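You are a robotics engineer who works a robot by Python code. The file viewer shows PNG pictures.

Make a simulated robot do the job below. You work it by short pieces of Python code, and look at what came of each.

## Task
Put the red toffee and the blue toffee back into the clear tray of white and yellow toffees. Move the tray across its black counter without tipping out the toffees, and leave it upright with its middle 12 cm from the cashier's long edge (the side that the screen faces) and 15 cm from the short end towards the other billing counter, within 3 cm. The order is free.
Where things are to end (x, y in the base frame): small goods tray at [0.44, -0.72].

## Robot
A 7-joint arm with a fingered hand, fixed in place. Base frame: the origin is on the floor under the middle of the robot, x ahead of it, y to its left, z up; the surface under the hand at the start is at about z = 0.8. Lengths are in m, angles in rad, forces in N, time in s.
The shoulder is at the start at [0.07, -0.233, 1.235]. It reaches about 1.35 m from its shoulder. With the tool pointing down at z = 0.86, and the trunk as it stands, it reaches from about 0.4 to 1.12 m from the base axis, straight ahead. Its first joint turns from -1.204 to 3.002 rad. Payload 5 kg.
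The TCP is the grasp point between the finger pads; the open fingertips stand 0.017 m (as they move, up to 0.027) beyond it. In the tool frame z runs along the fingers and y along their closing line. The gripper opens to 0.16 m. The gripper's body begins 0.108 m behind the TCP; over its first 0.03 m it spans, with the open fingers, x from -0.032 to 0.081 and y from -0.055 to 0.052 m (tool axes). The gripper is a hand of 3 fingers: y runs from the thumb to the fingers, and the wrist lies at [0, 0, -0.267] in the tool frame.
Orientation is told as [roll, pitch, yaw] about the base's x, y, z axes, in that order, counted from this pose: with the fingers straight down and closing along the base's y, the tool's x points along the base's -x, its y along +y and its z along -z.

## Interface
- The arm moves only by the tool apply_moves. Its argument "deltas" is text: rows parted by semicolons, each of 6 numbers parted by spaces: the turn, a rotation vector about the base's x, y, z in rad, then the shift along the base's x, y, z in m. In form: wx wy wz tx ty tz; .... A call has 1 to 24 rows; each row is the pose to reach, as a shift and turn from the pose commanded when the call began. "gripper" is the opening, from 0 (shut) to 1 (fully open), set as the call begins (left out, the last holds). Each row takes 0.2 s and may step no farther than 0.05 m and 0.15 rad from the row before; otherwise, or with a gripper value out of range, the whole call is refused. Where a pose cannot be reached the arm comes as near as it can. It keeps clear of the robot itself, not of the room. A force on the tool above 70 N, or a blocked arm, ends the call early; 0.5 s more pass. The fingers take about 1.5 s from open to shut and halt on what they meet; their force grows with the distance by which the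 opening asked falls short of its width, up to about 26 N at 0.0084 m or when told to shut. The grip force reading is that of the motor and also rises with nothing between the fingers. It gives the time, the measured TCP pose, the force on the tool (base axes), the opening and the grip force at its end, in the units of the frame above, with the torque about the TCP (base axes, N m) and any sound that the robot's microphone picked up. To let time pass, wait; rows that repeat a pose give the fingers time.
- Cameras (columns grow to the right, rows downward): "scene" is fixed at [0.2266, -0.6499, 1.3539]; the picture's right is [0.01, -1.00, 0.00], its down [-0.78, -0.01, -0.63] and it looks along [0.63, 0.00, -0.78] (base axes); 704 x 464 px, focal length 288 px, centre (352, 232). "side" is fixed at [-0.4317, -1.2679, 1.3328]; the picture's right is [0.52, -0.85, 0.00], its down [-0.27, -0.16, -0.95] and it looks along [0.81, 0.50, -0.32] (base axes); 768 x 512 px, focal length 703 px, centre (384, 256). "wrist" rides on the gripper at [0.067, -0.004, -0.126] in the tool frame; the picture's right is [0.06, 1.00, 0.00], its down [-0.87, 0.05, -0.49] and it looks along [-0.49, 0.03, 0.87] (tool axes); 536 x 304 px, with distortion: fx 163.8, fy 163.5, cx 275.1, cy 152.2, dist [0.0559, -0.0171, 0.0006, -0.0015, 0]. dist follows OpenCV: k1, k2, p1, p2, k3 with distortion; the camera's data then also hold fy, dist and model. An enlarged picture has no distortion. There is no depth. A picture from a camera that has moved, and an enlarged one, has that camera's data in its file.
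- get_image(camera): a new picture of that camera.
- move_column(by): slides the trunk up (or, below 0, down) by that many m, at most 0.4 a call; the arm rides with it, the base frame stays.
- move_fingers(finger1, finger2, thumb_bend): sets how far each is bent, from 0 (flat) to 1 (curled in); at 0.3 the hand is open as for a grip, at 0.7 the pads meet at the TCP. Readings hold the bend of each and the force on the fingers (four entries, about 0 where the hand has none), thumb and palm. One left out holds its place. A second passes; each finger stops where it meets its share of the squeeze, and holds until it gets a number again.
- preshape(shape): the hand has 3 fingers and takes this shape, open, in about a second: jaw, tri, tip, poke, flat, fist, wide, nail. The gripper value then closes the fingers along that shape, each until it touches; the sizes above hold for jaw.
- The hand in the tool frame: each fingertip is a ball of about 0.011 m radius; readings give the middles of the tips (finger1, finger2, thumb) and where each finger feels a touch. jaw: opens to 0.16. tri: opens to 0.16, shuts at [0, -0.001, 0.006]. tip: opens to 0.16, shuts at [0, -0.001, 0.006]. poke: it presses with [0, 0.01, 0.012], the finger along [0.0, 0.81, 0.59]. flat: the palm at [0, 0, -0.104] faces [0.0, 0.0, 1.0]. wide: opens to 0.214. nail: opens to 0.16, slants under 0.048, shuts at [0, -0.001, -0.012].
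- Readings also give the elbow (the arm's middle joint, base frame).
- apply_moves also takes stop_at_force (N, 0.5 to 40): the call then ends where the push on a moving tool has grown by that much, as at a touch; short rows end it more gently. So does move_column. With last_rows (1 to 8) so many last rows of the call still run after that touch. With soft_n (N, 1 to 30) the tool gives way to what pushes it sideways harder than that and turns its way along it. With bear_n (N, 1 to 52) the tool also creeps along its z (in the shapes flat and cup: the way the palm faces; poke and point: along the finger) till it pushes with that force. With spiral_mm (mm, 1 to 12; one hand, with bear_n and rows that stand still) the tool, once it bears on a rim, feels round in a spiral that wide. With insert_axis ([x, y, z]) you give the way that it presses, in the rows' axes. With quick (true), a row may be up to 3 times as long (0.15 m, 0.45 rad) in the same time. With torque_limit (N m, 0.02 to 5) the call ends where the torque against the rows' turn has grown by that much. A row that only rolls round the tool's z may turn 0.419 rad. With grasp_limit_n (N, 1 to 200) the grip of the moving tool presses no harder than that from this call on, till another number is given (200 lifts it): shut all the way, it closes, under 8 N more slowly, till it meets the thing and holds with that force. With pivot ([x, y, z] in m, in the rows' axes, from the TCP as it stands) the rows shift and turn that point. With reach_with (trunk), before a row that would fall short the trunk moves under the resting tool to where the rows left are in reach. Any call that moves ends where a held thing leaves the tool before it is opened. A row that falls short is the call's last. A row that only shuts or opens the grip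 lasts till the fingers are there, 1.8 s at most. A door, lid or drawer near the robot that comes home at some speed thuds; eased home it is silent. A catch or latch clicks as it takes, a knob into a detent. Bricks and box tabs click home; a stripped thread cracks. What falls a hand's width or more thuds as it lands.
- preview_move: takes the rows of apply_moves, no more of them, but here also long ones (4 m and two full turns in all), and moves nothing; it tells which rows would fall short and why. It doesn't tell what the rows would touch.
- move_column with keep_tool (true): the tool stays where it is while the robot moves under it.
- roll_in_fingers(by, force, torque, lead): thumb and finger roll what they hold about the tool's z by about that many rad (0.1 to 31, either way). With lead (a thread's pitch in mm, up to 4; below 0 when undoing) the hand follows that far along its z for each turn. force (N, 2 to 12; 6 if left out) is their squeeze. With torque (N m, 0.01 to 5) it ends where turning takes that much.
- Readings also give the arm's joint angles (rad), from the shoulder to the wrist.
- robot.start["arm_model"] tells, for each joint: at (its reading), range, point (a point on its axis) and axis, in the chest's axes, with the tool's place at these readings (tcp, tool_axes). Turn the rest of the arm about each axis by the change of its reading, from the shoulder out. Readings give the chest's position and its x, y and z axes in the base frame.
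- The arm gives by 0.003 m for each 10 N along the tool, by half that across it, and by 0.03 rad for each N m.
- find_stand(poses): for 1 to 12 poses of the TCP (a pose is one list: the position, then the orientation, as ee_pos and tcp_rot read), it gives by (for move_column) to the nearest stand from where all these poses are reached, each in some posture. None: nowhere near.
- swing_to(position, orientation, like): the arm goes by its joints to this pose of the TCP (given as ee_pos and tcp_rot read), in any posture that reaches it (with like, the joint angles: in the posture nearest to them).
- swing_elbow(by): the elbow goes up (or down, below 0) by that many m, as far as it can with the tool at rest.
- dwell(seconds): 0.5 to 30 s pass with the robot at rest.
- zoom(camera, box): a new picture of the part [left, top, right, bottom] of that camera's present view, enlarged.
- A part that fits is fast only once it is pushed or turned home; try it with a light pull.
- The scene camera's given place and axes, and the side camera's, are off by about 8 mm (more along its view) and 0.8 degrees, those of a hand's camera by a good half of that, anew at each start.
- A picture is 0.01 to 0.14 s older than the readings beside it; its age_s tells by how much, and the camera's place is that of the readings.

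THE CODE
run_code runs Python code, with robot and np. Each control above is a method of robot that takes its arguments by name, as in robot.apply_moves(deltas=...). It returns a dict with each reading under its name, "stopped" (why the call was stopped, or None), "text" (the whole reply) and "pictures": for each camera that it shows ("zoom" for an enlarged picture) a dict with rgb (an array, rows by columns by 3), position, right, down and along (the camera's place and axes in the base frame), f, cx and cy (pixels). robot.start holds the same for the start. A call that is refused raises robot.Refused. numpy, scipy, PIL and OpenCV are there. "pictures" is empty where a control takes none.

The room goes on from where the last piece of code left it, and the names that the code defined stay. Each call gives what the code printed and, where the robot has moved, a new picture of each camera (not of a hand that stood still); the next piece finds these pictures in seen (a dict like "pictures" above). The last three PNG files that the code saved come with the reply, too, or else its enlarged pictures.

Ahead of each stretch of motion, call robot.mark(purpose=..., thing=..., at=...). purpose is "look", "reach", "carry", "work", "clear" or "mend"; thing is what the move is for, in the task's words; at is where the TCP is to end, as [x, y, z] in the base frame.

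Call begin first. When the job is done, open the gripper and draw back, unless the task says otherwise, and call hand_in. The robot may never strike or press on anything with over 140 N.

Request:
begin()

```text
The code runs in /workdir/runs/start0.
time: 0.0
ee_pos: [0.6589, -0.2212, 1.0976]
tcp_rot: [0.0, 0.002, 0.001]
ft_force: [0.8, 0.4, 0.3]
ft_torque: [-0.02, -0.02, 0.01]
grip_width: 0.16
grasp_force: 0.0
shape: jaw
bend: [0.3, 0.3, 0.3]
finger forces: [0.0, 0.0, 0.1, 0.1, 0.0, 0.0]
fingertips: [[0.0155, 0.0907, 0.0058], [-0.0148, 0.0906, 0.0071], [0.0005, -0.092, 0.0057]]
joint angles: [2.194, 0.745, -1.902, 2.053, -1.461, 0.443, 1.257]
elbow: [0.4326, -0.5892, 1.4822]
trunk travel left (down, up): [-0.625, 0.315]
chest position: [0.0049, -0.0049, 1.2352]
chest axes: [[1.0, -0.0002, -0.004], [0.0002, 1.0, 0.0041], [0.004, -0.0041, 1.0]]
at 0 s; pictures: scene, wrist, side
```

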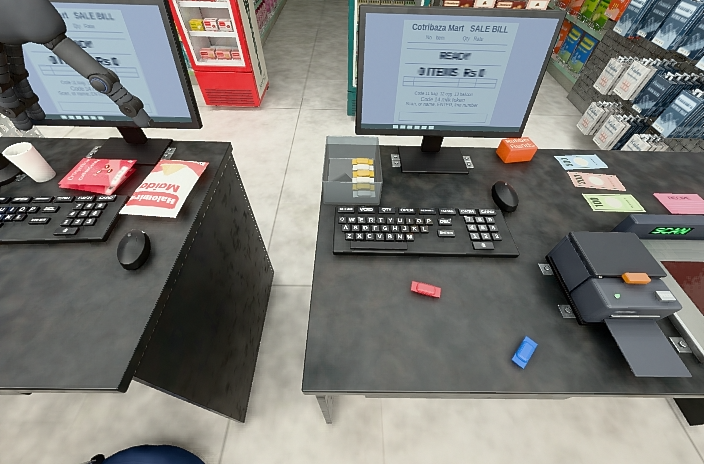

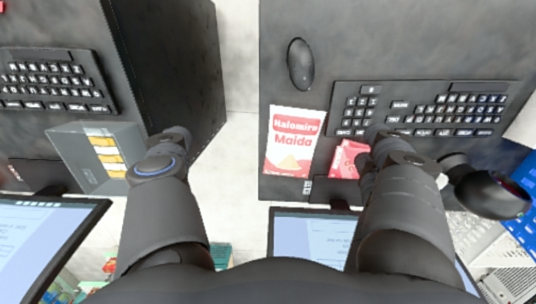

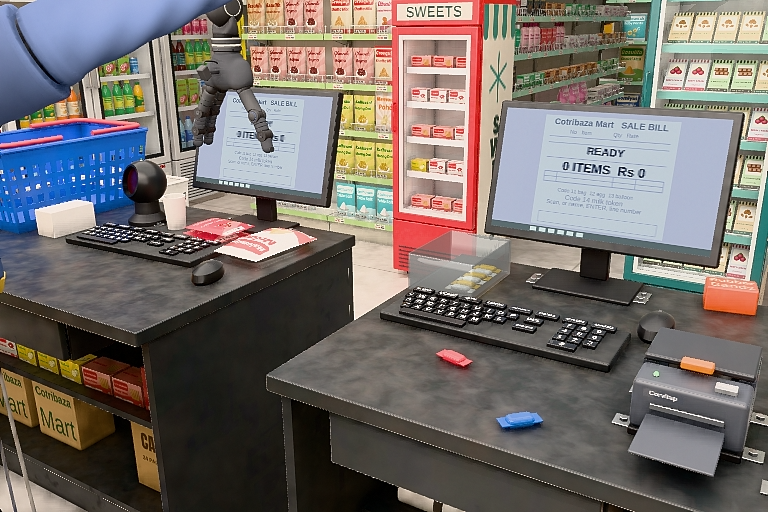

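```python
import json
print({k:v for k,v in robot.start.items() if k not in ('pictures','text')})
for k,v in robot.start['pictures'].items():
    print(k,{a:b for a,b in v.items() if a!='rgb'})
z1=robot.zoom(camera='scene',box=[300,115,420,215])
z2=robot.zoom(camera='side',box=[390,215,530,315])
z3=robot.zoom(camera='wrist',box=[20,100,170,215])
```

```text
{'stopped': None, 'time': 0.0, 'ee_pos': [0.6589, -0.2212, 1.0976], 'tcp_rot': [0.0, 0.002, 0.001], 'ft_force': [0.8, 0.4, 0.3], 'ft_torque': [-0.02, -0.02, 0.01], 'grip_width': 0.16, 'grasp_force': 0.0, 'shape': 'jaw', 'bend': [0.3, 0.3, 0.3], 'finger forces': [0.0, 0.0, 0.1, 0.1, 0.0, 0.0], 'fingertips': [[0.0155, 0.0907, 0.0058], [-0.0148, 0.0906, 0.0071], [0.0005, -0.092, 0.0057]], 'joint angles': [2.194, 0.745, -1.902, 2.053, -1.461, 0.443, 1.257], 'elbow': [0.4326, -0.5892, 1.4822], 'trunk travel left (down, up)': [-0.625, 0.315], 'chest position': [0.0049, -0.0049, 1.2352], 'chest axes': [[1.0, -0.0002, -0.004], [0.0002, 1.0, 0.0041], [0.004, -0.0041, 1.0]], 'arm_model': {'at': [2.1944, 0.74473, -1.90171, 2.05216, -1.46136, 0.44262, 1.25594], 'range': [[-1.15192, 2.96706], [-0.40143, 2.56563], [-2.56563, 2.56563], [0.03491, 2.51327], [-1.46608, 1.46608], [-2.00713, 2.00713], [-3.00197, 3.00197]], 'point': [[0.065, -0.1402, 0.0014], [0.065, -0.2282, 0.0017], [0.1653, -0.3421, 0.0749], [0.426, -0.5816, 0.2499], [0.6082, -0.1977, 0.2226], [0.6472, -0.2108, 0.1379], [0.6476, -0.2112, 0.0829]], 'axis': [[0.0, -1.0, 0.0041], [0.5872, -0.0033, -0.8094], [0.5952, -0.676, 0.4345], [-0.3771, 0.2425, 0.8939], [0.8561, -0.2771, 0.4363], [0.3102, 0.9507, -0.0048], [0.007, -0.0074, -0.9999]], 'slides': [False, False, False, False, False, False, False], 'tcp': [0.6491, -0.2128, -0.1289], 'tool_axes': [[-1.0, 0.0005, -0.007],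 [0.0006, 1.0, -0.0074], [0.007, -0.0074, -0.9999]]}}
scene {'position': array([ 0.2266, -0.6499,  1.3539]), 'right': array([ 0.0074, -1.    ,  0.    ]), 'down': array([-0.7751, -0.0057, -0.6318]), 'along': array([ 0.6318,  0.0047, -0.7752]), 'f': 288.4, 'cx': 352.0, 'cy': 232.0, 'age_s': 0.101}
wrist {'position': array([ 0.5927, -0.2267,  1.2239]), 'right': array([-0.0618,  0.9981,  0.0026]), 'down': array([0.8701, 0.0526, 0.4901]), 'along': array([ 0.489 ,  0.0325, -0.8717]), 'f': 163.8, 'cx': 275.1, 'cy': 152.2, 'fy': 163.5, 'dist': array([ 0.0559, -0.0171,  0.0006, -0.0015,  0.    ]), 'model': 'radial', 'age_s': 0.107}
side {'position': array([-0.4317, -1.2679,  1.3328]), 'right': array([ 0.5224, -0.8527,  0.    ]), 'down': array([-0.2687, -0.1646, -0.949 ]), 'along': array([ 0.8093,  0.4958, -0.3151]), 'f': 703.4, 'cx': 384.0, 'cy': 256.0, 'age_s': 0.126}
at 0 s; pictures: 002_zoom.png, 003_zoom.png, 004_zoom.png
```

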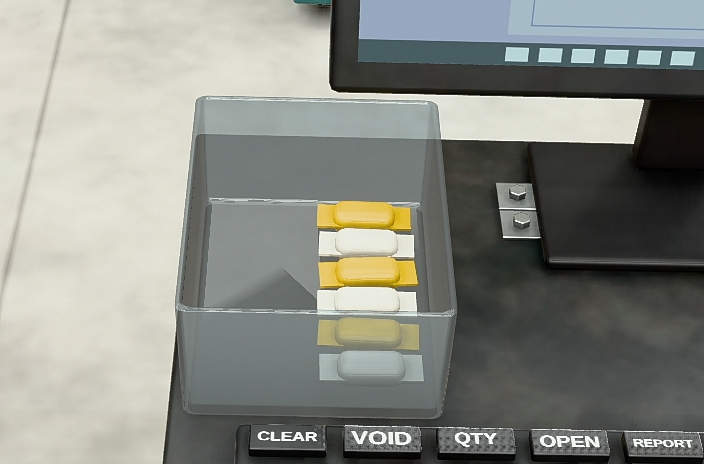

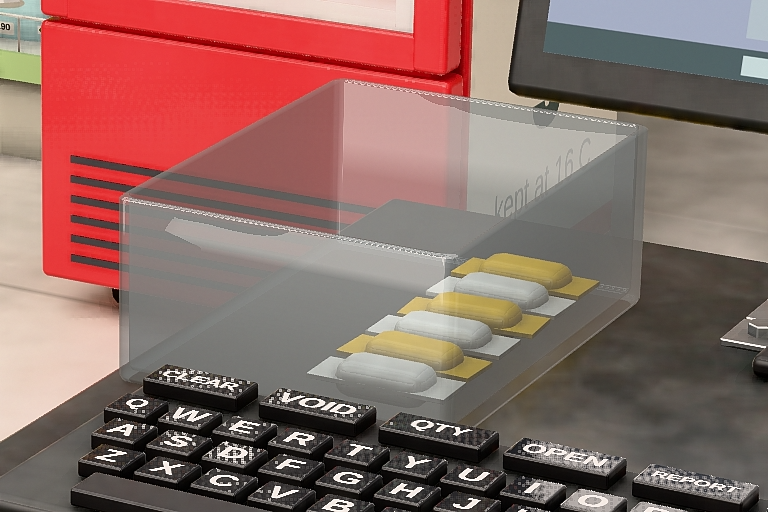

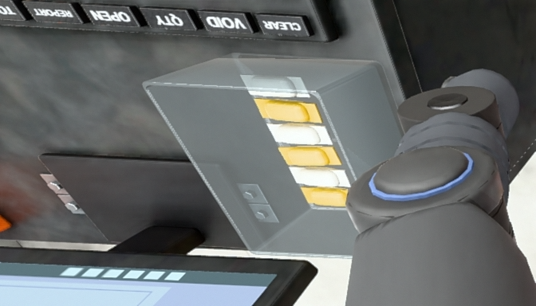

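```python
for z in (z1,z2,z3):
    print({a:b for a,b in z['pictures']['zoom'].items() if a!='rgb'})
z4=robot.zoom(camera='scene',box=[395,265,555,380])
z5=robot.zoom(camera='side',box=[420,335,570,445])
z6=robot.zoom(camera='scene',box=[280,110,460,410])
for z in (z4,z5,z6):
    print({a:b for a,b in z['pictures']['zoom'].items() if a!='rgb'}, z['pictures']['zoom']['rgb'].shape)
```

```text
{'position': array([ 0.2266, -0.6499,  1.3539]), 'right': array([ 0.0074, -1.    ,  0.    ]), 'down': array([-0.7751, -0.0057, -0.6318]), 'along': array([ 0.6318,  0.0047, -0.7752]), 'f': 1338.3, 'cx': 314.9, 'cy': 542.9, 'age_s': 0.101}
{'position': array([-0.4317, -1.2679,  1.3328]), 'right': array([ 0.5224, -0.8527,  0.    ]), 'down': array([-0.2687, -0.1646, -0.949 ]), 'along': array([ 0.8093,  0.4958, -0.3151]), 'f': 3601.2, 'cx': -5.1, 'cy': 209.9, 'age_s': 0.126}
{'position': array([ 0.5927, -0.2267,  1.2239]), 'right': array([-0.0618,  0.9981,  0.0026]), 'down': array([0.8701, 0.0526, 0.4901]), 'along': array([ 0.489 ,  0.0325, -0.8717]), 'f': 446.7, 'cx': 740.4, 'cy': 139.2, 'age_s': 0.107}
{'position': array([ 0.2266, -0.6499,  1.3539]), 'right': array([ 0.0074, -1.    ,  0.    ]), 'down': array([-0.7751, -0.0057, -0.6318]), 'along': array([ 0.6318,  0.0047, -0.7752]), 'f': 1163.8, 'cx': -144.3, 'cy': -133.1, 'age_s': 0.101} (464, 704, 3)
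{'position': array([-0.4317, -1.2679,  1.3328]), 'right': array([ 0.5224, -0.8527,  0.    ]), 'down': array([-0.2687, -0.1646, -0.949 ]), 'along': array([ 0.8093,  0.4958, -0.3151]), 'f': 3273.8, 'cx': -132.7, 'cy': -367.7, 'age_s': 0.126} (512, 768, 3)
{'position': array([ 0.2266, -0.6499,  1.3539]), 'right': array([ 0.0074, -1.    ,  0.    ]), 'down': array([-0.7751, -0.0057, -0.6318]), 'along': array([ 0.6318,  0.0047, -0.7752]), 'f': 446.1, 'cx': 324.2, 'cy': 188.7, 'age_s': 0.101} (464, 704, 3)
at 0 s; pictures: 005_zoom.png, 006_zoom.png, 007_zoom.png
```

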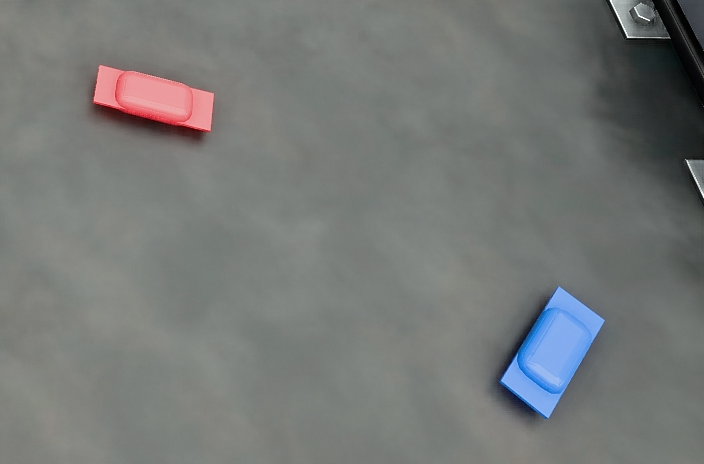

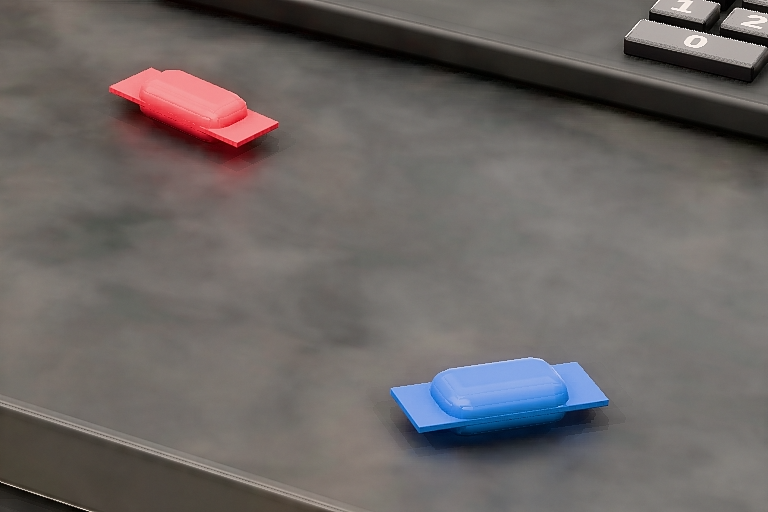

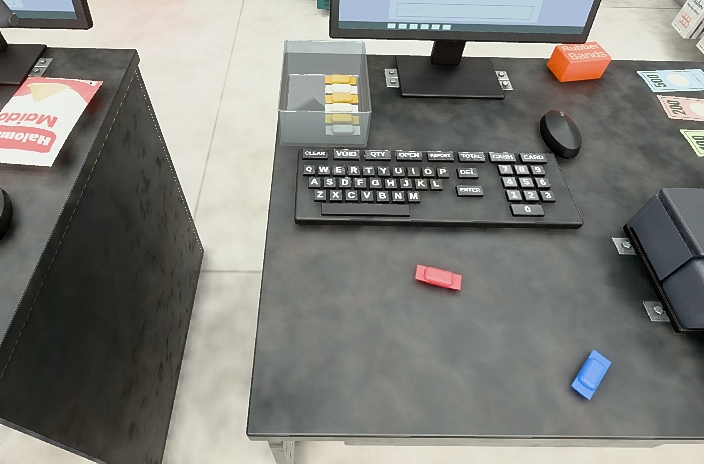

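```python
import cv2
from PIL import Image
np.set_printoptions(precision=4,suppress=True)
def ray(c,u,v):
    if 'dist' in c and c.get('dist') is not None:
        K=np.array([[c['f'],0,c['cx']],[0,c.get('fy',c['f']),c['cy']],[0,0,1.]])
        x,y=cv2.undistortPoints(np.array([[[u,v]]],float),K,np.array(c['dist']))[0,0]
    else:
        x=(u-c['cx'])/c['f'];y=(v-c['cy'])/c['f']
    d=np.array(c['right'])*x+np.array(c['down'])*y+np.array(c['along'])
    return np.array(c['position']),d/np.linalg.norm(d)
def onz(c,u,v,z):
    p,d=ray(c,u,v); return p+d*(z-p[2])/d[2]
def tri(obs):
    A=np.zeros((3,3));b=np.zeros(3);R=[]
    for c,u,v in obs:
        p,d=ray(c,u,v);M=np.eye(3)-np.outer(d,d);A+=M;b+=M@p;R.append((p,M))
    X=np.linalg.solve(A,b)
    return X,[round(float(np.linalg.norm(M@(X-p))),4) for p,M in R]
def proj(c,X):
    q=np.array(X)-c['position'];x=q@c['right']/(q@c['along']);y=q@c['down']/(q@c['along'])
    if 'dist' in c and c.get('dist') is not None:
        K=np.array([[c['f'],0,c['cx']],[0,c.get('fy',c['f']),c['cy']],[0,0,1.]])
        return cv2.projectPoints(np.array([[x,y,1.]]),np.zeros(3),np.zeros(3),K,np.array(c['dist']))[0][0,0]
    return np.array([c['cx']+c['f']*x,c['cy']+c['f']*y])
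Z=lambda z:z['pictures']['zoom']
S0=robot.start['pictures']
a,b,w=Z(z1),Z(z2),Z(z3)
print('tray top near-left',tri([(a,177,308),(b,122,199)]))
print('tray top near-right',tri([(a,456,313),(b,455,259)]))
print('tray top far-left',tri([(a,196,97),(b,339,80)]))
print('tray top far-right',tri([(a,438,101),(b,646,126)]))
print('with wrist near-right',tri([(a,456,313),(w,143,84)]),tri([(b,455,259),(w,143,84)]))
print('tray bot near-left',tri([(a,183,413),(b,123,381)]))
c,d=Z(z4),Z(z5)
print('red corners')
for p,q in [((100,66),(152,68)),((94,101),(109,87)),((211,130),(237,144)),((214,94),(278,122))]:
    print(tri([(c,*p),(d,*q)]))
print('blue corners')
for p,q in [((559,287),(577,362)),((604,321),(608,401)),((548,417),(418,429)),((501,381),(391,388))]:
    print(tri([(c,*p),(d,*q)]))
print('counter corner',tri([(S0['scene'],302.5,390),(S0['side'],267,375)]))
print('other counter corner',tri([(S0['scene'],231,142),(S0['side'],355,236)]))
print('other counter corner',tri([(S0['scene'],118,390),(S0['side'],137,333)]))
print('screen BL',tri([(S0['scene'],355.5,134),(S0['side'],485,233)]))
print('screen TL',tri([(S0['scene'],358,5),(S0['side'],503,100)]))
print('screen BR',tri([(S0['scene'],521,138),(S0['side'],717,267)]))
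print('screen TR',tri([(S0['scene'],566,10),(S0['side'],744,112)]))
```

```text
tray top near-left (array([ 0.7951, -0.5729,  0.8667]), [0.005, 0.005])
tray top near-right (array([ 0.7892, -0.7257,  0.8695]), [0.005, 0.005])
tray top far-left (array([ 1.0048, -0.5693,  0.8645]), [0.0048, 0.0048])
tray top far-right (array([ 0.9903, -0.7253,  0.8712]), [0.0042, 0.0042])
with wrist near-right (array([ 0.7696, -0.7196,  0.8757]), [0.0043, 0.0043]) (array([ 0.7743, -0.7314,  0.8716]), [0.008, 0.008])
tray bot near-left (array([ 0.797 , -0.5712,  0.7847]), [0.0069, 0.0069])
red corners
(array([ 0.5461, -0.7843,  0.8004]), [0.0067, 0.0067])
(array([ 0.5246, -0.7781,  0.8006]), [0.0063, 0.0063])
(array([ 0.5084, -0.837 ,  0.8004]), [0.0062, 0.0062])
(array([ 0.5294, -0.8426,  0.801 ]), [0.0067, 0.0067])
blue corners
(array([ 0.4285, -0.9885,  0.801 ]), [0.0074, 0.0074])
(array([ 0.4129, -1.004 ,  0.8006]), [0.0073, 0.0073])
(array([ 0.3701, -0.9613,  0.8008]), [0.0065, 0.0065])
(array([ 0.3854, -0.9457,  0.8014]), [0.007, 0.007])
counter corner (array([ 0.3347, -0.5681,  0.7909]), [0.007, 0.007])
other counter corner (array([ 1.1135, -0.2213,  0.7696]), [0.0056, 0.0056])
other counter corner (array([ 0.3329, -0.2553,  0.7951]), [0.0109, 0.0109])
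screen BL (array([ 1.0017, -0.6569,  0.8731]), [0.0044, 0.0044])
screen TL (array([ 1.0707, -0.6583,  1.1668]), [0.0018, 0.0018])
screen BR (array([ 0.9814, -1.1437,  0.8806]), [0.0095, 0.0095])
screen TR (array([ 1.0571, -1.144 ,  1.1667]), [0.0072, 0.0072])
at 0 s; pictures: none, as the robot has not moved
```

```python
z7=robot.zoom(camera='scene',box=[0,30,170,150])
z8=robot.zoom(camera='side',box=[160,60,310,165])
z9=robot.zoom(camera='wrist',box=[245,20,425,215])
def R_of(rot):
    from scipy.spatial.transform import Rotation as Rot
    return Rot.from_euler('xyz',rot).as_matrix()@np.diag([-1,1,-1.])
s=robot.start
tips=[np.array(s['ee_pos'])+R_of(s['tcp_rot'])@np.array(t) for t in s['fingertips']]
for t in tips: print(t,proj(Z(z7),t),proj(Z(z8),t),proj(S0['wrist'],t))
```

```text
[ 0.6433 -0.1305  1.0918] [132.9674 399.6309] [183.1907 393.7471] [382.9861 134.0194]
[ 0.6736 -0.1306  1.0905] [184.3546 363.7915] [233.7476 387.588 ] [369.734  162.7197]
[ 0.6585 -0.3132  1.0919] [582.2088 381.4085] [524.6718 425.1154] [169.8678 138.3541]
at 0 s; pictures: 008_zoom.png, 009_zoom.png, 010_zoom.png
```

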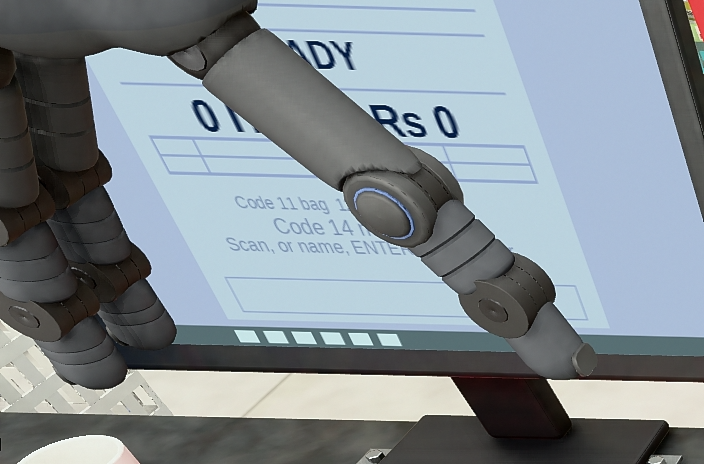

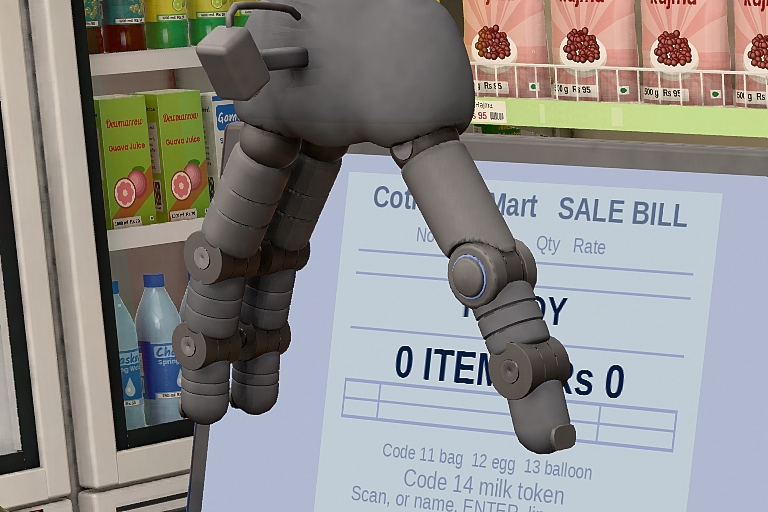

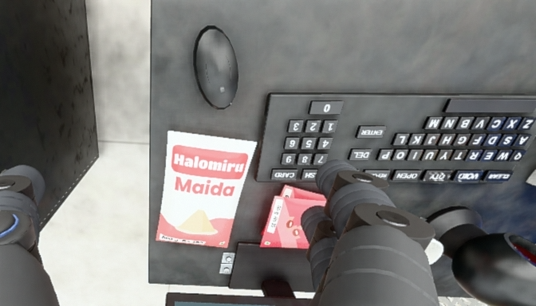

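```python
z10=robot.zoom(camera='scene',box=[100,125,260,230])
z11=robot.zoom(camera='side',box=[200,205,370,290])
z12=robot.zoom(camera='wrist',box=[235,95,345,210])
```

```text
at 0 s; pictures: 011_zoom.png, 012_zoom.png, 013_zoom.png
```

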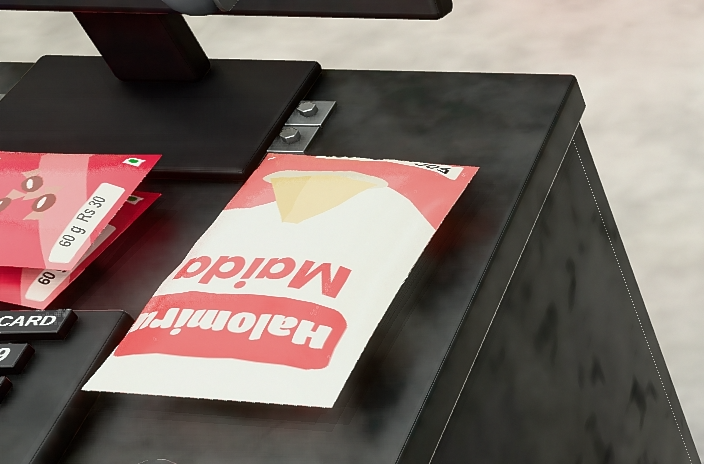

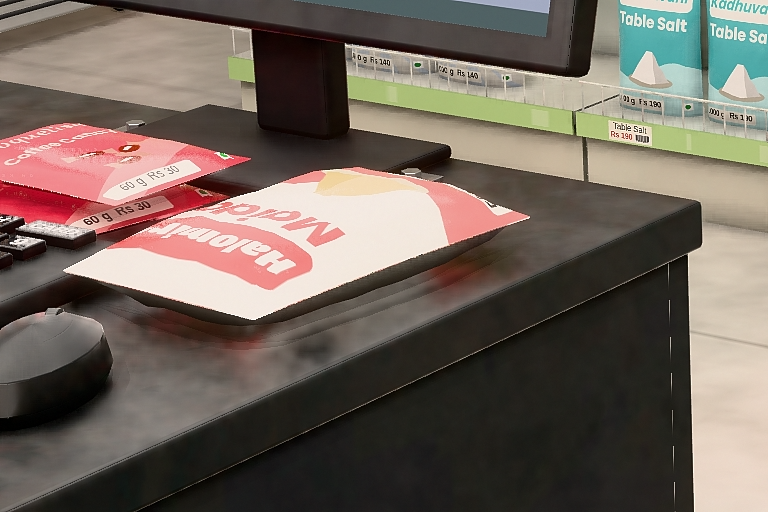

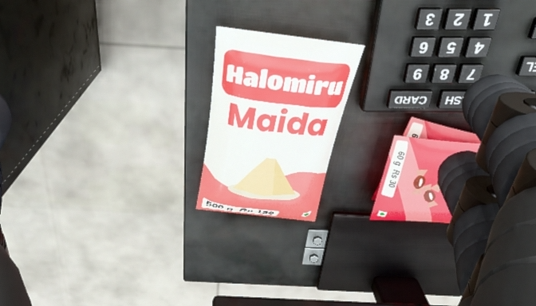

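```python
z13=robot.zoom(camera='scene',box=[325,140,535,265])
z14=robot.zoom(camera='side',box=[370,250,680,380])
z15=robot.zoom(camera='wrist',box=[0,0,140,125])
```

```text
at 0 s; pictures: 014_zoom.png, 015_zoom.png, 016_zoom.png
```

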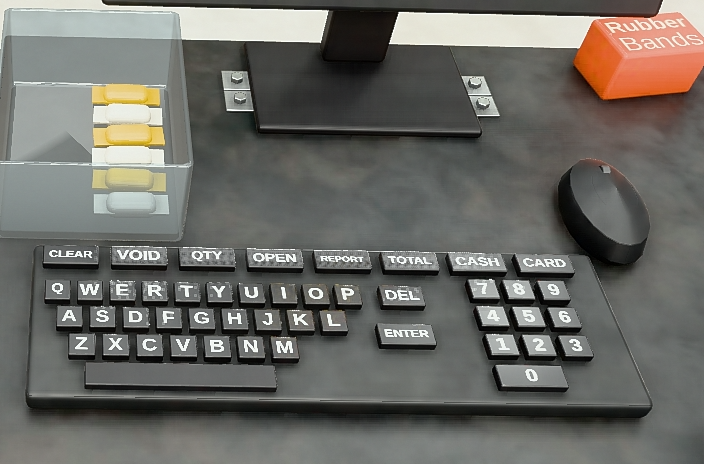

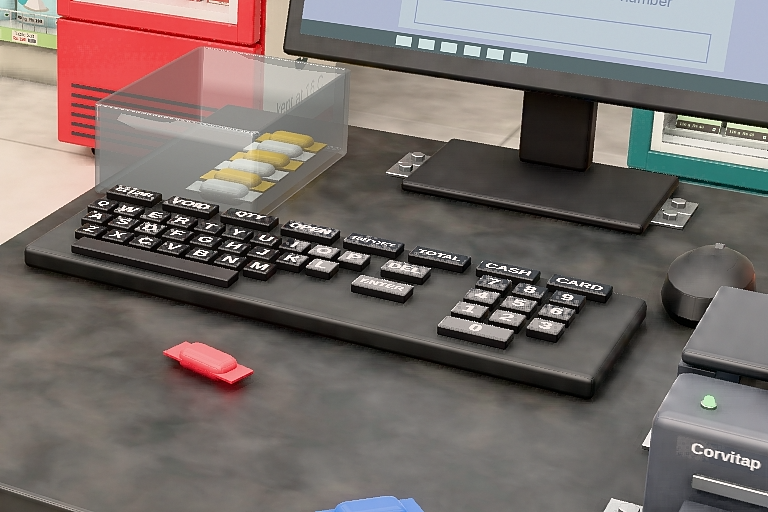

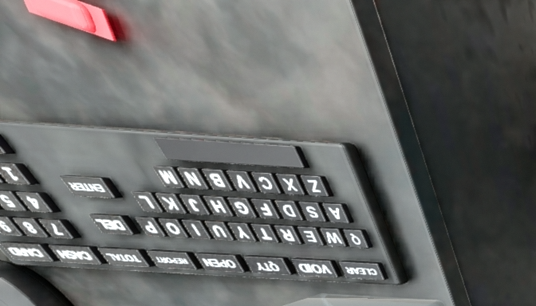

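```python
z16=robot.zoom(camera='scene',box=[270,345,390,425])
z17=robot.zoom(camera='side',box=[240,335,368,420])
```

```text
at 0 s; pictures: 017_zoom.png, 018_zoom.png
```

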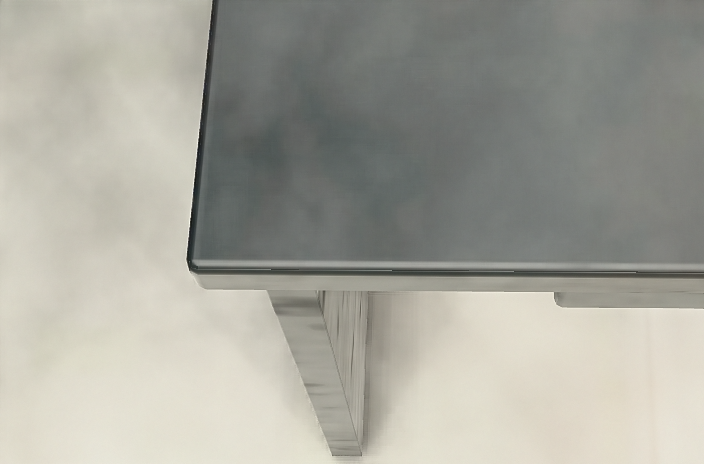

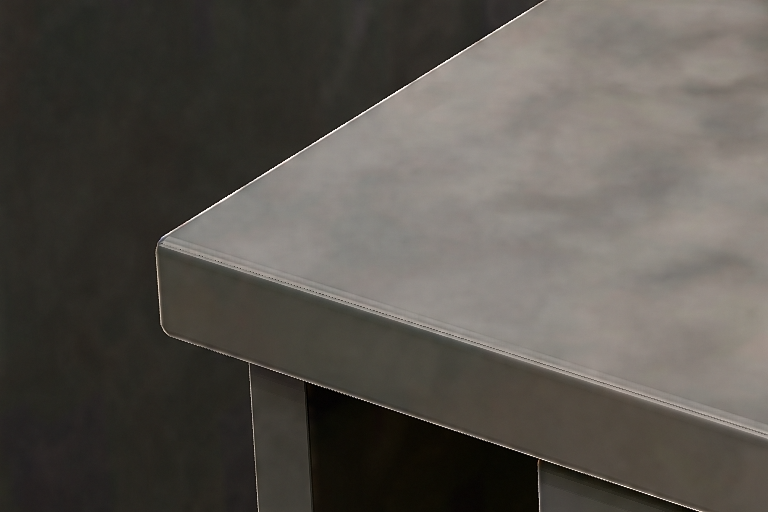

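```python
from scipy.optimize import least_squares
from scipy.spatial.transform import Rotation as Rot
P={n:Z(globals()['z%d'%n]) for n in range(1,18)}
def kind(c):
    p=np.array(c['position'])
    if np.allclose(p,S0['scene']['position'],atol=1e-3): return 0
    if np.allclose(p,S0['side']['position'],atol=1e-3): return 1
    return 2
def axes(c):
    M=np.array([c['right'],c['down'],c['along']]).T
    U,_,Vt=np.linalg.svd(M);return U@Vt
def corr(c,x=None):
    if x is None: x=CAL
    k=kind(c);e=x[6*k:6*k+6];M=axes(c)
    M2=M@Rot.from_rotvec(e[:3]).as_matrix()
    o={a:b for a,b in c.items()}
    o['position']=np.array(c['position'])+M@e[3:];o['right'],o['down'],o['along']=M2.T
    return o
OBS={
'trNL':[(1,177,308),(2,122,199)],
'trNR':[(1,456,313),(2,455,259),(3,143,84)],
'trFL':[(1,196,97),(2,339,80)],
'trFR':[(1,438,101),(2,646,126),(3,249,251)],
'r1':[(4,100,66),(5,152,68),(15,116,41)],
'r2':[(4,94,101),(5,109,87),(15,103,9)],
'r3':[(4,211,130),(5,237,144)],
'r4':[(4,214,94),(5,278,122)],
'b1':[(4,559,287),(5,577,362)],'b2':[(4,604,321),(5,608,401)],'b3':[(4,548,417),(5,418,429)],'b4':[(4,501,381),(5,391,388)],
'corner':[(16,188,266),(17,157,241)],
'm1':[(10,82,390),(11,64,271),(12,365,45)],
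'm2':[(10,332,407),(11,254,320),(12,216,26)],
'm3':[(10,479,167),(11,530,217),(12,196,209)],
'm4':[(10,267,154),(12,315,221)],
'cof':[(10,162,155),(11,250,158),(12,369,220)],
'oc':[(10,575,75),(11,700,201),(12,184,281)],
'bolt1':[(10,307,107),(11,411,171),(12,314,259)],
'bolt2':[(10,290,133),(12,317,241)],
'Z':[(13,81,343),(14,91,229),(15,315,186)],
'M':[(13,285,347),(14,259,266),(15,168,176)],
'Q':[(13,58,289),(14,103,205),(15,355,239)],
'ENTER':[(13,406,333),(14,382,285),(15,86,186)],
'CLEAR':[(13,70,254),(14,134,191),(15,362,271)],
'0':[(13,532,376),(14,475,327)],
'9':[(13,553,290),(14,567,297)],
'b5':[(13,237,76),(14,415,154),(3,259,214)],
'b6':[(13,240,96),(14,404,163),(3,249,194)],
'b7':[(13,474,81),(14,678,201),(3,72,207)],
'b8':[(13,483,101),(14,671,213),(3,52,185)],
}
OBS={k:[(P[n],u,v) for n,u,v in o] for k,o in OBS.items()}
FIX=[(tips[0],P[7],97,362),(tips[1],P[7],148,322),(tips[2],P[7],566,352),(tips[0],P[8],204,401),(tips[1],P[8],255,392),(tips[2],P[8],541,428)]
def solve(OBS,FIX,extra=None,verbose=True):
    names=list(OBS)
    X0=np.array([tri(OBS[n])[0] for n in names]).ravel()
    def res(v,rep=False):
        x=v[:18];X=v[18:].reshape(-1,3);r=[]
        cache={}
        def C(c):
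            if id(c) not in cache: cache[id(c)]=corr(c,x)
            return cache[id(c)]
        for n,Xi in zip(names,X):
            for c,u,vv in OBS[n]:
                e=(proj(C(c),Xi)-[u,vv])/1.5;r+=list(e)
                if rep and np.linalg.norm(e)>1.8: print('  big',n,kind(c),e*1.5)
        for Xi,c,u,vv in FIX:
            e=(proj(C(c),Xi)-[u,vv])/5;r+=list(e)
            if rep: print('  fix',kind(c),e*5)
        for k,(sr,sp) in enumerate([(0.009,0.006),(0.009,0.006),(0.005,0.003)]):
            r+=list(x[6*k:6*k+3]/sr)+list(x[6*k+3:6*k+6]/(np.array([1,1,1.6])*sp))
        if extra: r+=extra(dict(zip(names,X)))
        return np.array(r)
    s=least_squares(res,np.r_[np.zeros(18),X0],loss='soft_l1',f_scale=2,x_scale=0.01)
    res(s.x,verbose)
    return s.x[:18],dict(zip(names,s.x[18:].reshape(-1,3))),s
def extra(D):
    r=[]
    zs=[D[k][2] for k in ['r1','r2','r3','r4','b1','b2','b3','b4']];r+=list((np.array(zs)-np.mean(zs))/0.001)
    zs=[D[k][2] for k in ['trNL','trNR','trFL','trFR']];r+=list((np.array(zs)-np.mean(zs))/0.0015)
    zs=[D[k][2] for k in ['Z','M','Q','ENTER','CLEAR','0','9']];r+=list((np.array(zs)-np.mean(zs))/0.002)
    return r
CAL,D,s=solve(OBS,FIX,extra)
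print(CAL.reshape(3,6),s.cost)
for k,v in D.items(): print(k,v)
```

```text
fix 0 [-3.8712  0.2394]
  fix 0 [-0.9922  4.5727]
  fix 0 [-5.3972 -0.5465]
  fix 1 [ 2.7538 -0.4449]
  fix 1 [2.1233 1.7638]
  fix 1 [ 6.2176 -1.0174]
[[-0.0065  0.0167 -0.0106 -0.0039  0.0024  0.0032]
 [-0.0006 -0.0099  0.0123  0.0022  0.0014  0.0016]
 [-0.0001 -0.003  -0.0004  0.0014  0.0009 -0.0096]] 17.672809032671097
trNL [ 0.7658 -0.5799  0.876 ]
trNR [ 0.7655 -0.7272  0.876 ]
trFL [ 0.9627 -0.5784  0.8752]
trFR [ 0.9575 -0.7271  0.8774]
r1 [ 0.5324 -0.7844  0.8062]
r2 [ 0.511  -0.7784  0.8065]
r3 [ 0.4951 -0.8364  0.8063]
r4 [ 0.5159 -0.842   0.8067]
b1 [ 0.4177 -0.9867  0.8063]
b2 [ 0.4023 -1.002   0.806 ]
b3 [ 0.3601 -0.9598  0.806 ]
b4 [ 0.3754 -0.9444  0.8066]
corner [ 0.3231 -0.5711  0.7979]
m1 [ 0.6947 -0.0915  0.8254]
m2 [ 0.6855 -0.2308  0.8247]
m3 [ 0.8952 -0.2442  0.824 ]
m4 [ 0.9028 -0.105   0.8254]
cof [ 0.8931 -0.0445  0.8305]
oc [ 1.0376 -0.2596  0.7977]
bolt1 [ 0.979  -0.0919  0.8073]
bolt2 [ 0.9486 -0.0926  0.8076]
Z [ 0.6393 -0.6479  0.8234]
M [ 0.639  -0.7889  0.8231]
Q [ 0.6888 -0.6306  0.8231]
ENTER [ 0.6532 -0.8768  0.8228]
CLEAR [ 0.724  -0.6387  0.8236]
0 [ 0.6177 -0.9556  0.823 ]
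9 [ 0.6974 -0.9942  0.8222]
b5 [ 0.968  -0.7872  0.8057]
b6 [ 0.9398 -0.7872  0.8052]
b7 [ 0.9718 -1.0094  0.8032]
b8 [ 0.9405 -1.0105  0.8039]
at 0 s; pictures: none, as the robot has not moved
```

```python
cs,cd=corr(S0['scene']),corr(S0['side'])
for n,p,q in [('BL',(355.5,134),(485,233)),('TL',(358,5),(503,100)),('BR',(521,138),(717,267))]:
    print('screen',n,tri([(cs,*p),(cd,*q)]))
a=corr(P[1]);b=corr(P[2])
print('toffee wings',[onz(a,u,v,0.809) for u,v in [(317,204),(410,207),(319,379),(423,381)]])
print('tri wing',tri([(a,319,379),(b,307,371)]),tri([(a,410,207),(b,599,281)]))
print('kbd far edge',onz(corr(P[13]),36,246,0.815),onz(corr(P[13]),585,254,0.815),'near',onz(corr(P[13]),26,403,0.812),onz(corr(P[13]),652,410,0.812))
RED=np.mean([D[k] for k in ['r1','r2','r3','r4']],0);BLUE=np.mean([D[k] for k in ['b1','b2','b3','b4']],0)
dr=(D['r1']+D['r2']-D['r3']-D['r4']);db=(D['b1']+D['b2']-D['b3']-D['b4'])
yr=np.arctan2(dr[1],dr[0]);yb=np.arctan2(db[1],db[0]);print(RED,yr,BLUE,yb)
CMD={'p':np.array(robot.start['ee_pos']),'R':Rot.from_euler('xyz',robot.start['tcp_rot'])}
def fmt(rows): return '; '.join(' '.join('%.5f'%x for x in r) for r in rows)
def rel(p,R): return np.r_[(R*CMD['R'].inv()).as_rotvec(),np.array(p)-CMD['p']]
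Y=lambda y:Rot.from_euler('z',y)
way=[((0.56,-0.62,1.0),0.9),((RED[0],RED[1],0.88),yr),((RED[0],RED[1],0.80),yr),((0.55,-0.78,0.93),yr),((0.85,-0.625,0.93),1.57),((0.85,-0.625,0.81),1.57),((0.85,-0.63,0.93),1.57),((0.863,-0.653,0.93),0),((0.863,-0.653,0.86),0),((0.85,-0.653,0.93),0),((0.44,-0.72,0.93),0),((0.44,-0.72,0.86),0),((0.44,-0.72,0.93),0),((BLUE[0],BLUE[1],0.9),yb),((BLUE[0],BLUE[1],0.8),yb),((0.42,-0.69,0.92),-1.57),((0.42,-0.69,0.81),-1.57)]
print(robot.preview_move(deltas=fmt([rel(p,Y(y)) for p,y in way[:12]]))['text'])
print(robot.find_stand(poses=[list(p)+[0,0,y] for p,y in way[5:]])['text'])
```

```text
screen BL (array([ 0.9654, -0.6614,  0.881 ]), [0.0001, 0.0001])
screen TL (array([ 1.0431, -0.6596,  1.1634]), [0.0014, 0.0014])
screen BR (array([ 0.9592, -1.1373,  0.8836]), [0.0006, 0.0006])
toffee wings [array([ 0.9453, -0.6543,  0.809 ]), array([ 0.944 , -0.7149,  0.809 ]), array([ 0.783 , -0.6562,  0.809 ]), array([ 0.7829, -0.7161,  0.809 ])]
tri wing (array([ 0.7813, -0.6563,  0.811 ]), [0.0003, 0.0003]) (array([ 0.9423, -0.7147,  0.8101]), [0.0002, 0.0002])
kbd far edge [ 0.7394 -0.6123  0.815 ] [ 0.7409 -1.0343  0.815 ] near [ 0.5964 -0.6113  0.812 ] [ 0.5985 -1.0362  0.812 ]
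[ 0.5136 -0.8103  0.8064] 1.2978886417956428 [ 0.3889 -0.9732  0.8062] -0.7847811861351289
would fall short: row 1, 2, 3, 4, 5, 11, 12 (row 1: joint 3, 5 at its end (1 is at the shoulder); short by 0.081 m and 0.175 rad; another posture of the arm reaches the last pose; with reach_with the robot looks for a place from which the rows are in reach)
fingertips at the last pose, as now bent (base frame): [[0.423, -0.629, 0.855], [0.453, -0.629, 0.855], [0.438, -0.811, 0.857]]
by: 0.0
at 0 s; pictures: scene, wrist, side
```

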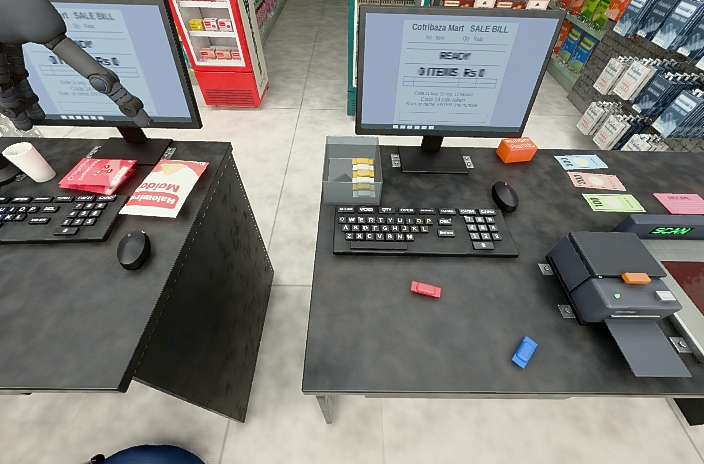

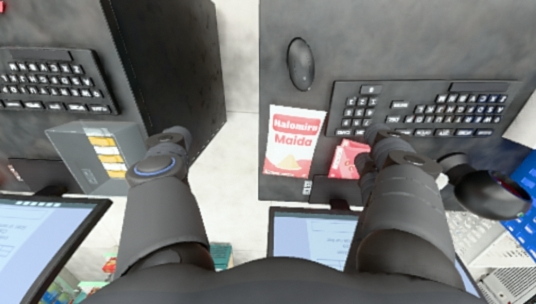

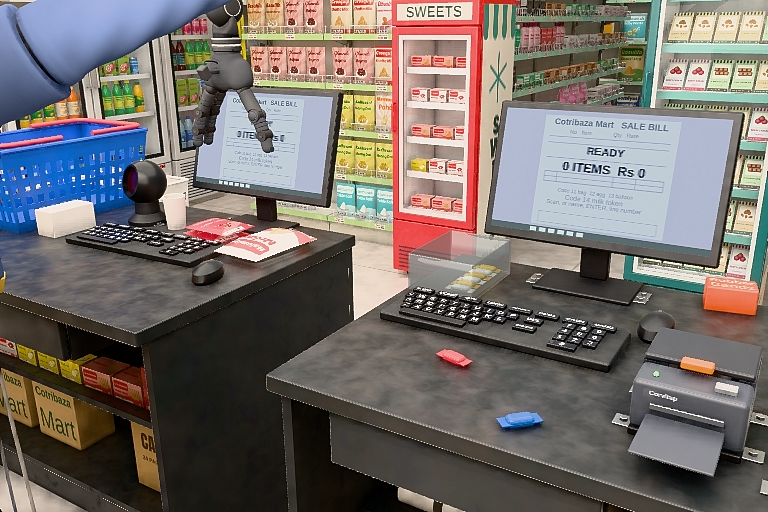

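```python
AM=robot.start['arm_model']
q0=np.array(AM['at']);RNG=np.array(AM['range']);PT=np.array(AM['point']);AX=np.array(AM['axis']);AX/=np.linalg.norm(AX,axis=1)[:,None]
CP=np.array(robot.start['chest position']);CA=np.array(robot.start['chest axes']).T
T0=np.array(AM['tool_axes']).T
def fk(q,dz=0,full=False):
    R=np.eye(3);t=np.zeros(3);pts=[];axs=[]
    for i in range(7):
        pts.append(R@PT[i]+t);axs.append(R@AX[i])
        Ri=Rot.from_rotvec(AX[i]*(q[i]-q0[i])).as_matrix()
        t=R@(PT[i]-Ri@PT[i])+t;R=R@Ri
    p=CA@(R@np.array(AM['tcp'])+t)+CP+[0,0,dz];M=CA@R@T0
    if full: return p,M,[CA@x+CP+[0,0,dz] for x in pts],[CA@x for x in axs]
    return p,M
print(fk(q0,full=True))
DOWN=np.diag([-1,1,-1.])
def ik(p,R,qi,dz=0,w=0.0):
    Rt=R.as_matrix()@DOWN
    def r(q):
        a,M=fk(q,dz)
        return np.r_[(a-p)*10,Rot.from_matrix(M@Rt.T).as_rotvec()*3,w*(q-qi)]
    s=least_squares(r,np.clip(qi,RNG[:,0]+1e-3,RNG[:,1]-1e-3),bounds=(RNG[:,0],RNG[:,1]),max_nfev=60)
    return s.x,np.linalg.norm(s.fun[:6])
rng=np.random.default_rng(0)
for name,p,y in [('red',(RED[0],RED[1],0.88),yr),('red2',(RED[0],RED[1],0.88),yr-np.pi),('tray',(0.863,-0.653,0.86),0),('goal',(0.44,-0.72,0.86),0)]:
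    sol=[]
    for k in range(25):
        q,e=ik(np.array(p),Y(y),rng.uniform(RNG[:,0],RNG[:,1]))
        if e<1e-3: sol.append(q)
    print(name)
    for q in sorted(sol,key=lambda q:q[0]): print('  ',q.round(2),'margin',np.min(np.minimum(q-RNG[:,0],RNG[:,1]-q)).round(2),'elbow',fk(q,full=True)[2][3].round(2))
```

```text
(array([ 0.6534, -0.2173,  1.1028]), array([[-1.    ,  0.0008,  0.003 ],
       [ 0.0007,  1.    , -0.0033],
       [-0.003 , -0.0033, -1.    ]]), [array([ 0.0699, -0.1451,  1.2358]), array([ 0.0699, -0.2331,  1.2357]), array([ 0.1704, -0.3473,  1.308 ]), array([ 0.4318, -0.5876,  1.481 ]), array([ 0.614 , -0.2036,  1.4546]), array([ 0.6526, -0.2164,  1.3696]), array([ 0.6528, -0.2166,  1.3146])], [array([-0.0002, -1.    ,  0.    ]), array([ 0.584 , -0.0001, -0.8118]), array([ 0.5968, -0.6779,  0.4293]), array([-0.3735,  0.2389,  0.8964]), array([ 0.8578, -0.2791,  0.4317]), array([ 0.3104,  0.9506, -0.0021]), array([ 0.003 , -0.0033, -1.    ])])
red
   [-0.66  2.57 -0.77  1.79  0.14  0.5  -0.58] margin 0.0 elbow [ 0.37 -0.56  1.58]
   [-0.66  2.56 -0.77  1.79  0.13  0.5  -0.58] margin 0.0 elbow [ 0.37 -0.56  1.58]
   [-0.26  2.12 -0.43  1.76 -0.77  0.4  -0.99] margin 0.44 elbow [ 0.17 -0.72  1.5 ]
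   [-0.02  1.85 -0.31  1.72 -1.2   0.23 -1.15] margin 0.27 elbow [ 0.11 -0.78  1.38]
   [ 0.33  1.67 -0.43  1.68 -1.46  0.08 -1.22] margin 0.0 elbow [ 0.09 -0.79  1.28]
   [ 2.05  0.31  2.    1.75  0.93  0.35 -0.23] margin 0.54 elbow [ 0.54 -0.44  1.46]
   [ 2.18  0.37  2.12  1.77  0.7   0.42 -0.33] margin 0.45 elbow [ 0.5  -0.47  1.51]
red2
   [-0.2   2.05 -0.39  1.75 -0.9   0.36  2.1 ] margin 0.52 elbow [ 0.15 -0.74  1.47]
   [-0.1   1.93 -0.34  1.73 -1.08  0.29  2.03] margin 0.39 elbow [ 0.12 -0.76  1.42]
   [-0.06  1.89 -0.32  1.72 -1.14  0.26  2.01] margin 0.33 elbow [ 0.12 -0.77  1.4 ]
   [ 0.    1.83 -0.31  1.71 -1.24  0.21  1.98] margin 0.23 elbow [ 0.11 -0.78  1.37]
   [ 0.03  1.8  -0.31  1.71 -1.27  0.19  1.97] margin 0.2 elbow [ 0.1  -0.78  1.36]
   [ 0.14  1.73 -0.33  1.69 -1.37  0.14  1.94] margin 0.1 elbow [ 0.09 -0.79  1.32]
   [ 0.16  1.72 -0.33  1.69 -1.38  0.13  1.94] margin 0.08 elbow [ 0.09 -0.79  1.31]
   [ 0.23  1.7  -0.37  1.69 -1.42  0.11  1.93] margin 0.04 elbow [ 0.09 -0.79  1.3 ]
   [ 0.3   1.67 -0.41  1.68 -1.45  0.09  1.92] margin 0.01 elbow [ 0.09 -0.79  1.29]
   [ 0.34  1.67 -0.44  1.68 -1.47  0.08  1.92] margin 0.0 elbow [ 0.09 -0.79  1.28]
   [ 0.34  1.67 -0.44  1.68 -1.47  0.08  1.92] margin 0.0 elbow [ 0.09 -0.79  1.28]
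   [ 0.34  1.67 -0.44  1.68 -1.47  0.08  1.92] margin 0.0 elbow [ 0.09 -0.79  1.28]
   [1.88 0.26 1.84 1.72 1.18 0.24 3.  ] margin 0.0 elbow [ 0.58 -0.41  1.39]
   [1.97 0.29 1.93 1.74 1.04 0.31 2.95] margin 0.05 elbow [ 0.56 -0.43  1.43]
   [1.98 0.29 1.94 1.74 1.03 0.31 2.95] margin 0.05 elbow [ 0.56 -0.43  1.43]
   [2.12 0.35 2.06 1.76 0.8  0.39 2.86] margin 0.14 elbow [ 0.52 -0.45  1.49]
   [2.33 0.46 2.24 1.78 0.44 0.47 2.7 ] margin 0.3 elbow [ 0.44 -0.51  1.55]
tray
   [-1.03  2.49  0.2   1.26 -0.66  0.68  0.64] margin 0.07 elbow [ 0.48 -0.57  1.44]
   [-1.03  2.5   0.18  1.26 -0.64  0.69  0.65] margin 0.07 elbow [ 0.48 -0.56  1.44]
   [-1.02  2.51  0.17  1.27 -0.62  0.69  0.67] margin 0.06 elbow [ 0.48 -0.56  1.44]
   [-1.01  2.57  0.04  1.28 -0.46  0.73  0.77] margin 0.0 elbow [ 0.49 -0.54  1.46]
   [1.63 0.05 1.74 1.07 1.45 0.14 2.02] margin 0.01 elbow [ 0.63 -0.3   1.26]
   [ 1.66  0.92 -1.79  1.06 -1.47  0.12  0.14] margin 0.0 elbow [ 0.44 -0.66  1.26]
   [ 1.66  0.92 -1.79  1.06 -1.47  0.12  0.14] margin 0.0 elbow [ 0.44 -0.66  1.26]
   [ 1.66  0.92 -1.79  1.06 -1.46  0.12  0.14] margin 0.0 elbow [ 0.44 -0.66  1.26]
   [1.67 0.06 1.81 1.09 1.4  0.2  1.99] margin 0.07 elbow [ 0.63 -0.3   1.28]
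   [ 1.73  0.91 -1.94  1.08 -1.4   0.2   0.17] margin 0.06 elbow [ 0.44 -0.66  1.28]
   [1.73 0.07 1.93 1.12 1.3  0.31 1.94] margin 0.17 elbow [ 0.62 -0.31  1.31]
   [1.74 0.07 1.95 1.12 1.29 0.32 1.94] margin 0.18 elbow [ 0.62 -0.31  1.32]
   [1.83 0.11 2.13 1.17 1.12 0.46 1.83] margin 0.35 elbow [ 0.61 -0.33  1.36]
   [ 1.89  0.86 -2.29  1.14 -1.22  0.38  0.27] margin 0.24 elbow [ 0.45 -0.64  1.33]
   [1.95 0.18 2.37 1.23 0.83 0.62 1.65] margin 0.2 elbow [ 0.59 -0.36  1.41]
goal
   [-0.5   2.52 -0.73  2.06 -0.06  0.3   0.63] margin 0.04 elbow [ 0.31 -0.58  1.61]
   [ 0.04  2.04 -0.58  2.03 -0.9   0.2   0.38] margin 0.48 elbow [ 0.09 -0.74  1.47]
   [ 0.09  2.   -0.59  2.03 -0.96  0.18  0.37] margin 0.48 elbow [ 0.08 -0.75  1.45]
   [ 0.2   1.94 -0.62  2.02 -1.06  0.16  0.34] margin 0.41 elbow [ 0.06 -0.77  1.42]
   [ 0.22  1.93 -0.62  2.02 -1.07  0.15  0.34] margin 0.39 elbow [ 0.06 -0.77  1.41]
   [ 0.39  1.86 -0.7   2.01 -1.19  0.11  0.31] margin 0.27 elbow [ 0.04 -0.78  1.37]
   [ 0.82  1.76 -0.99  2.   -1.37  0.05  0.28] margin 0.1 elbow [ 0.03 -0.79  1.3 ]
   [ 0.93  1.75 -1.08  2.   -1.4   0.04  0.28] margin 0.07 elbow [ 0.03 -0.79  1.29]
   [ 1.05  1.74 -1.17  2.   -1.43  0.03  0.27] margin 0.04 elbow [ 0.02 -0.79  1.28]
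   [ 1.18  1.73 -1.28  1.99 -1.46  0.02  0.27] margin 0.0 elbow [ 0.02 -0.79  1.27]
   [1.63 0.12 1.66 1.99 1.46 0.02 1.03] margin 0.0 elbow [ 0.62 -0.34  1.27]
   [1.8  0.14 1.8  2.01 1.24 0.1  0.99] margin 0.23 elbow [ 0.61 -0.35  1.35]
   [2.06 0.23 2.   2.04 0.89 0.2  0.91] margin 0.48 elbow [ 0.55 -0.39  1.47]
   [2.49 0.49 2.32 2.06 0.2  0.3  0.71] margin 0.25 elbow [ 0.38 -0.52  1.6 ]
   [2.49 0.49 2.32 2.06 0.2  0.3  0.71] margin 0.25 elbow [ 0.38 -0.52  1.6 ]
at 0 s; pictures: none, as the robot has not moved
```

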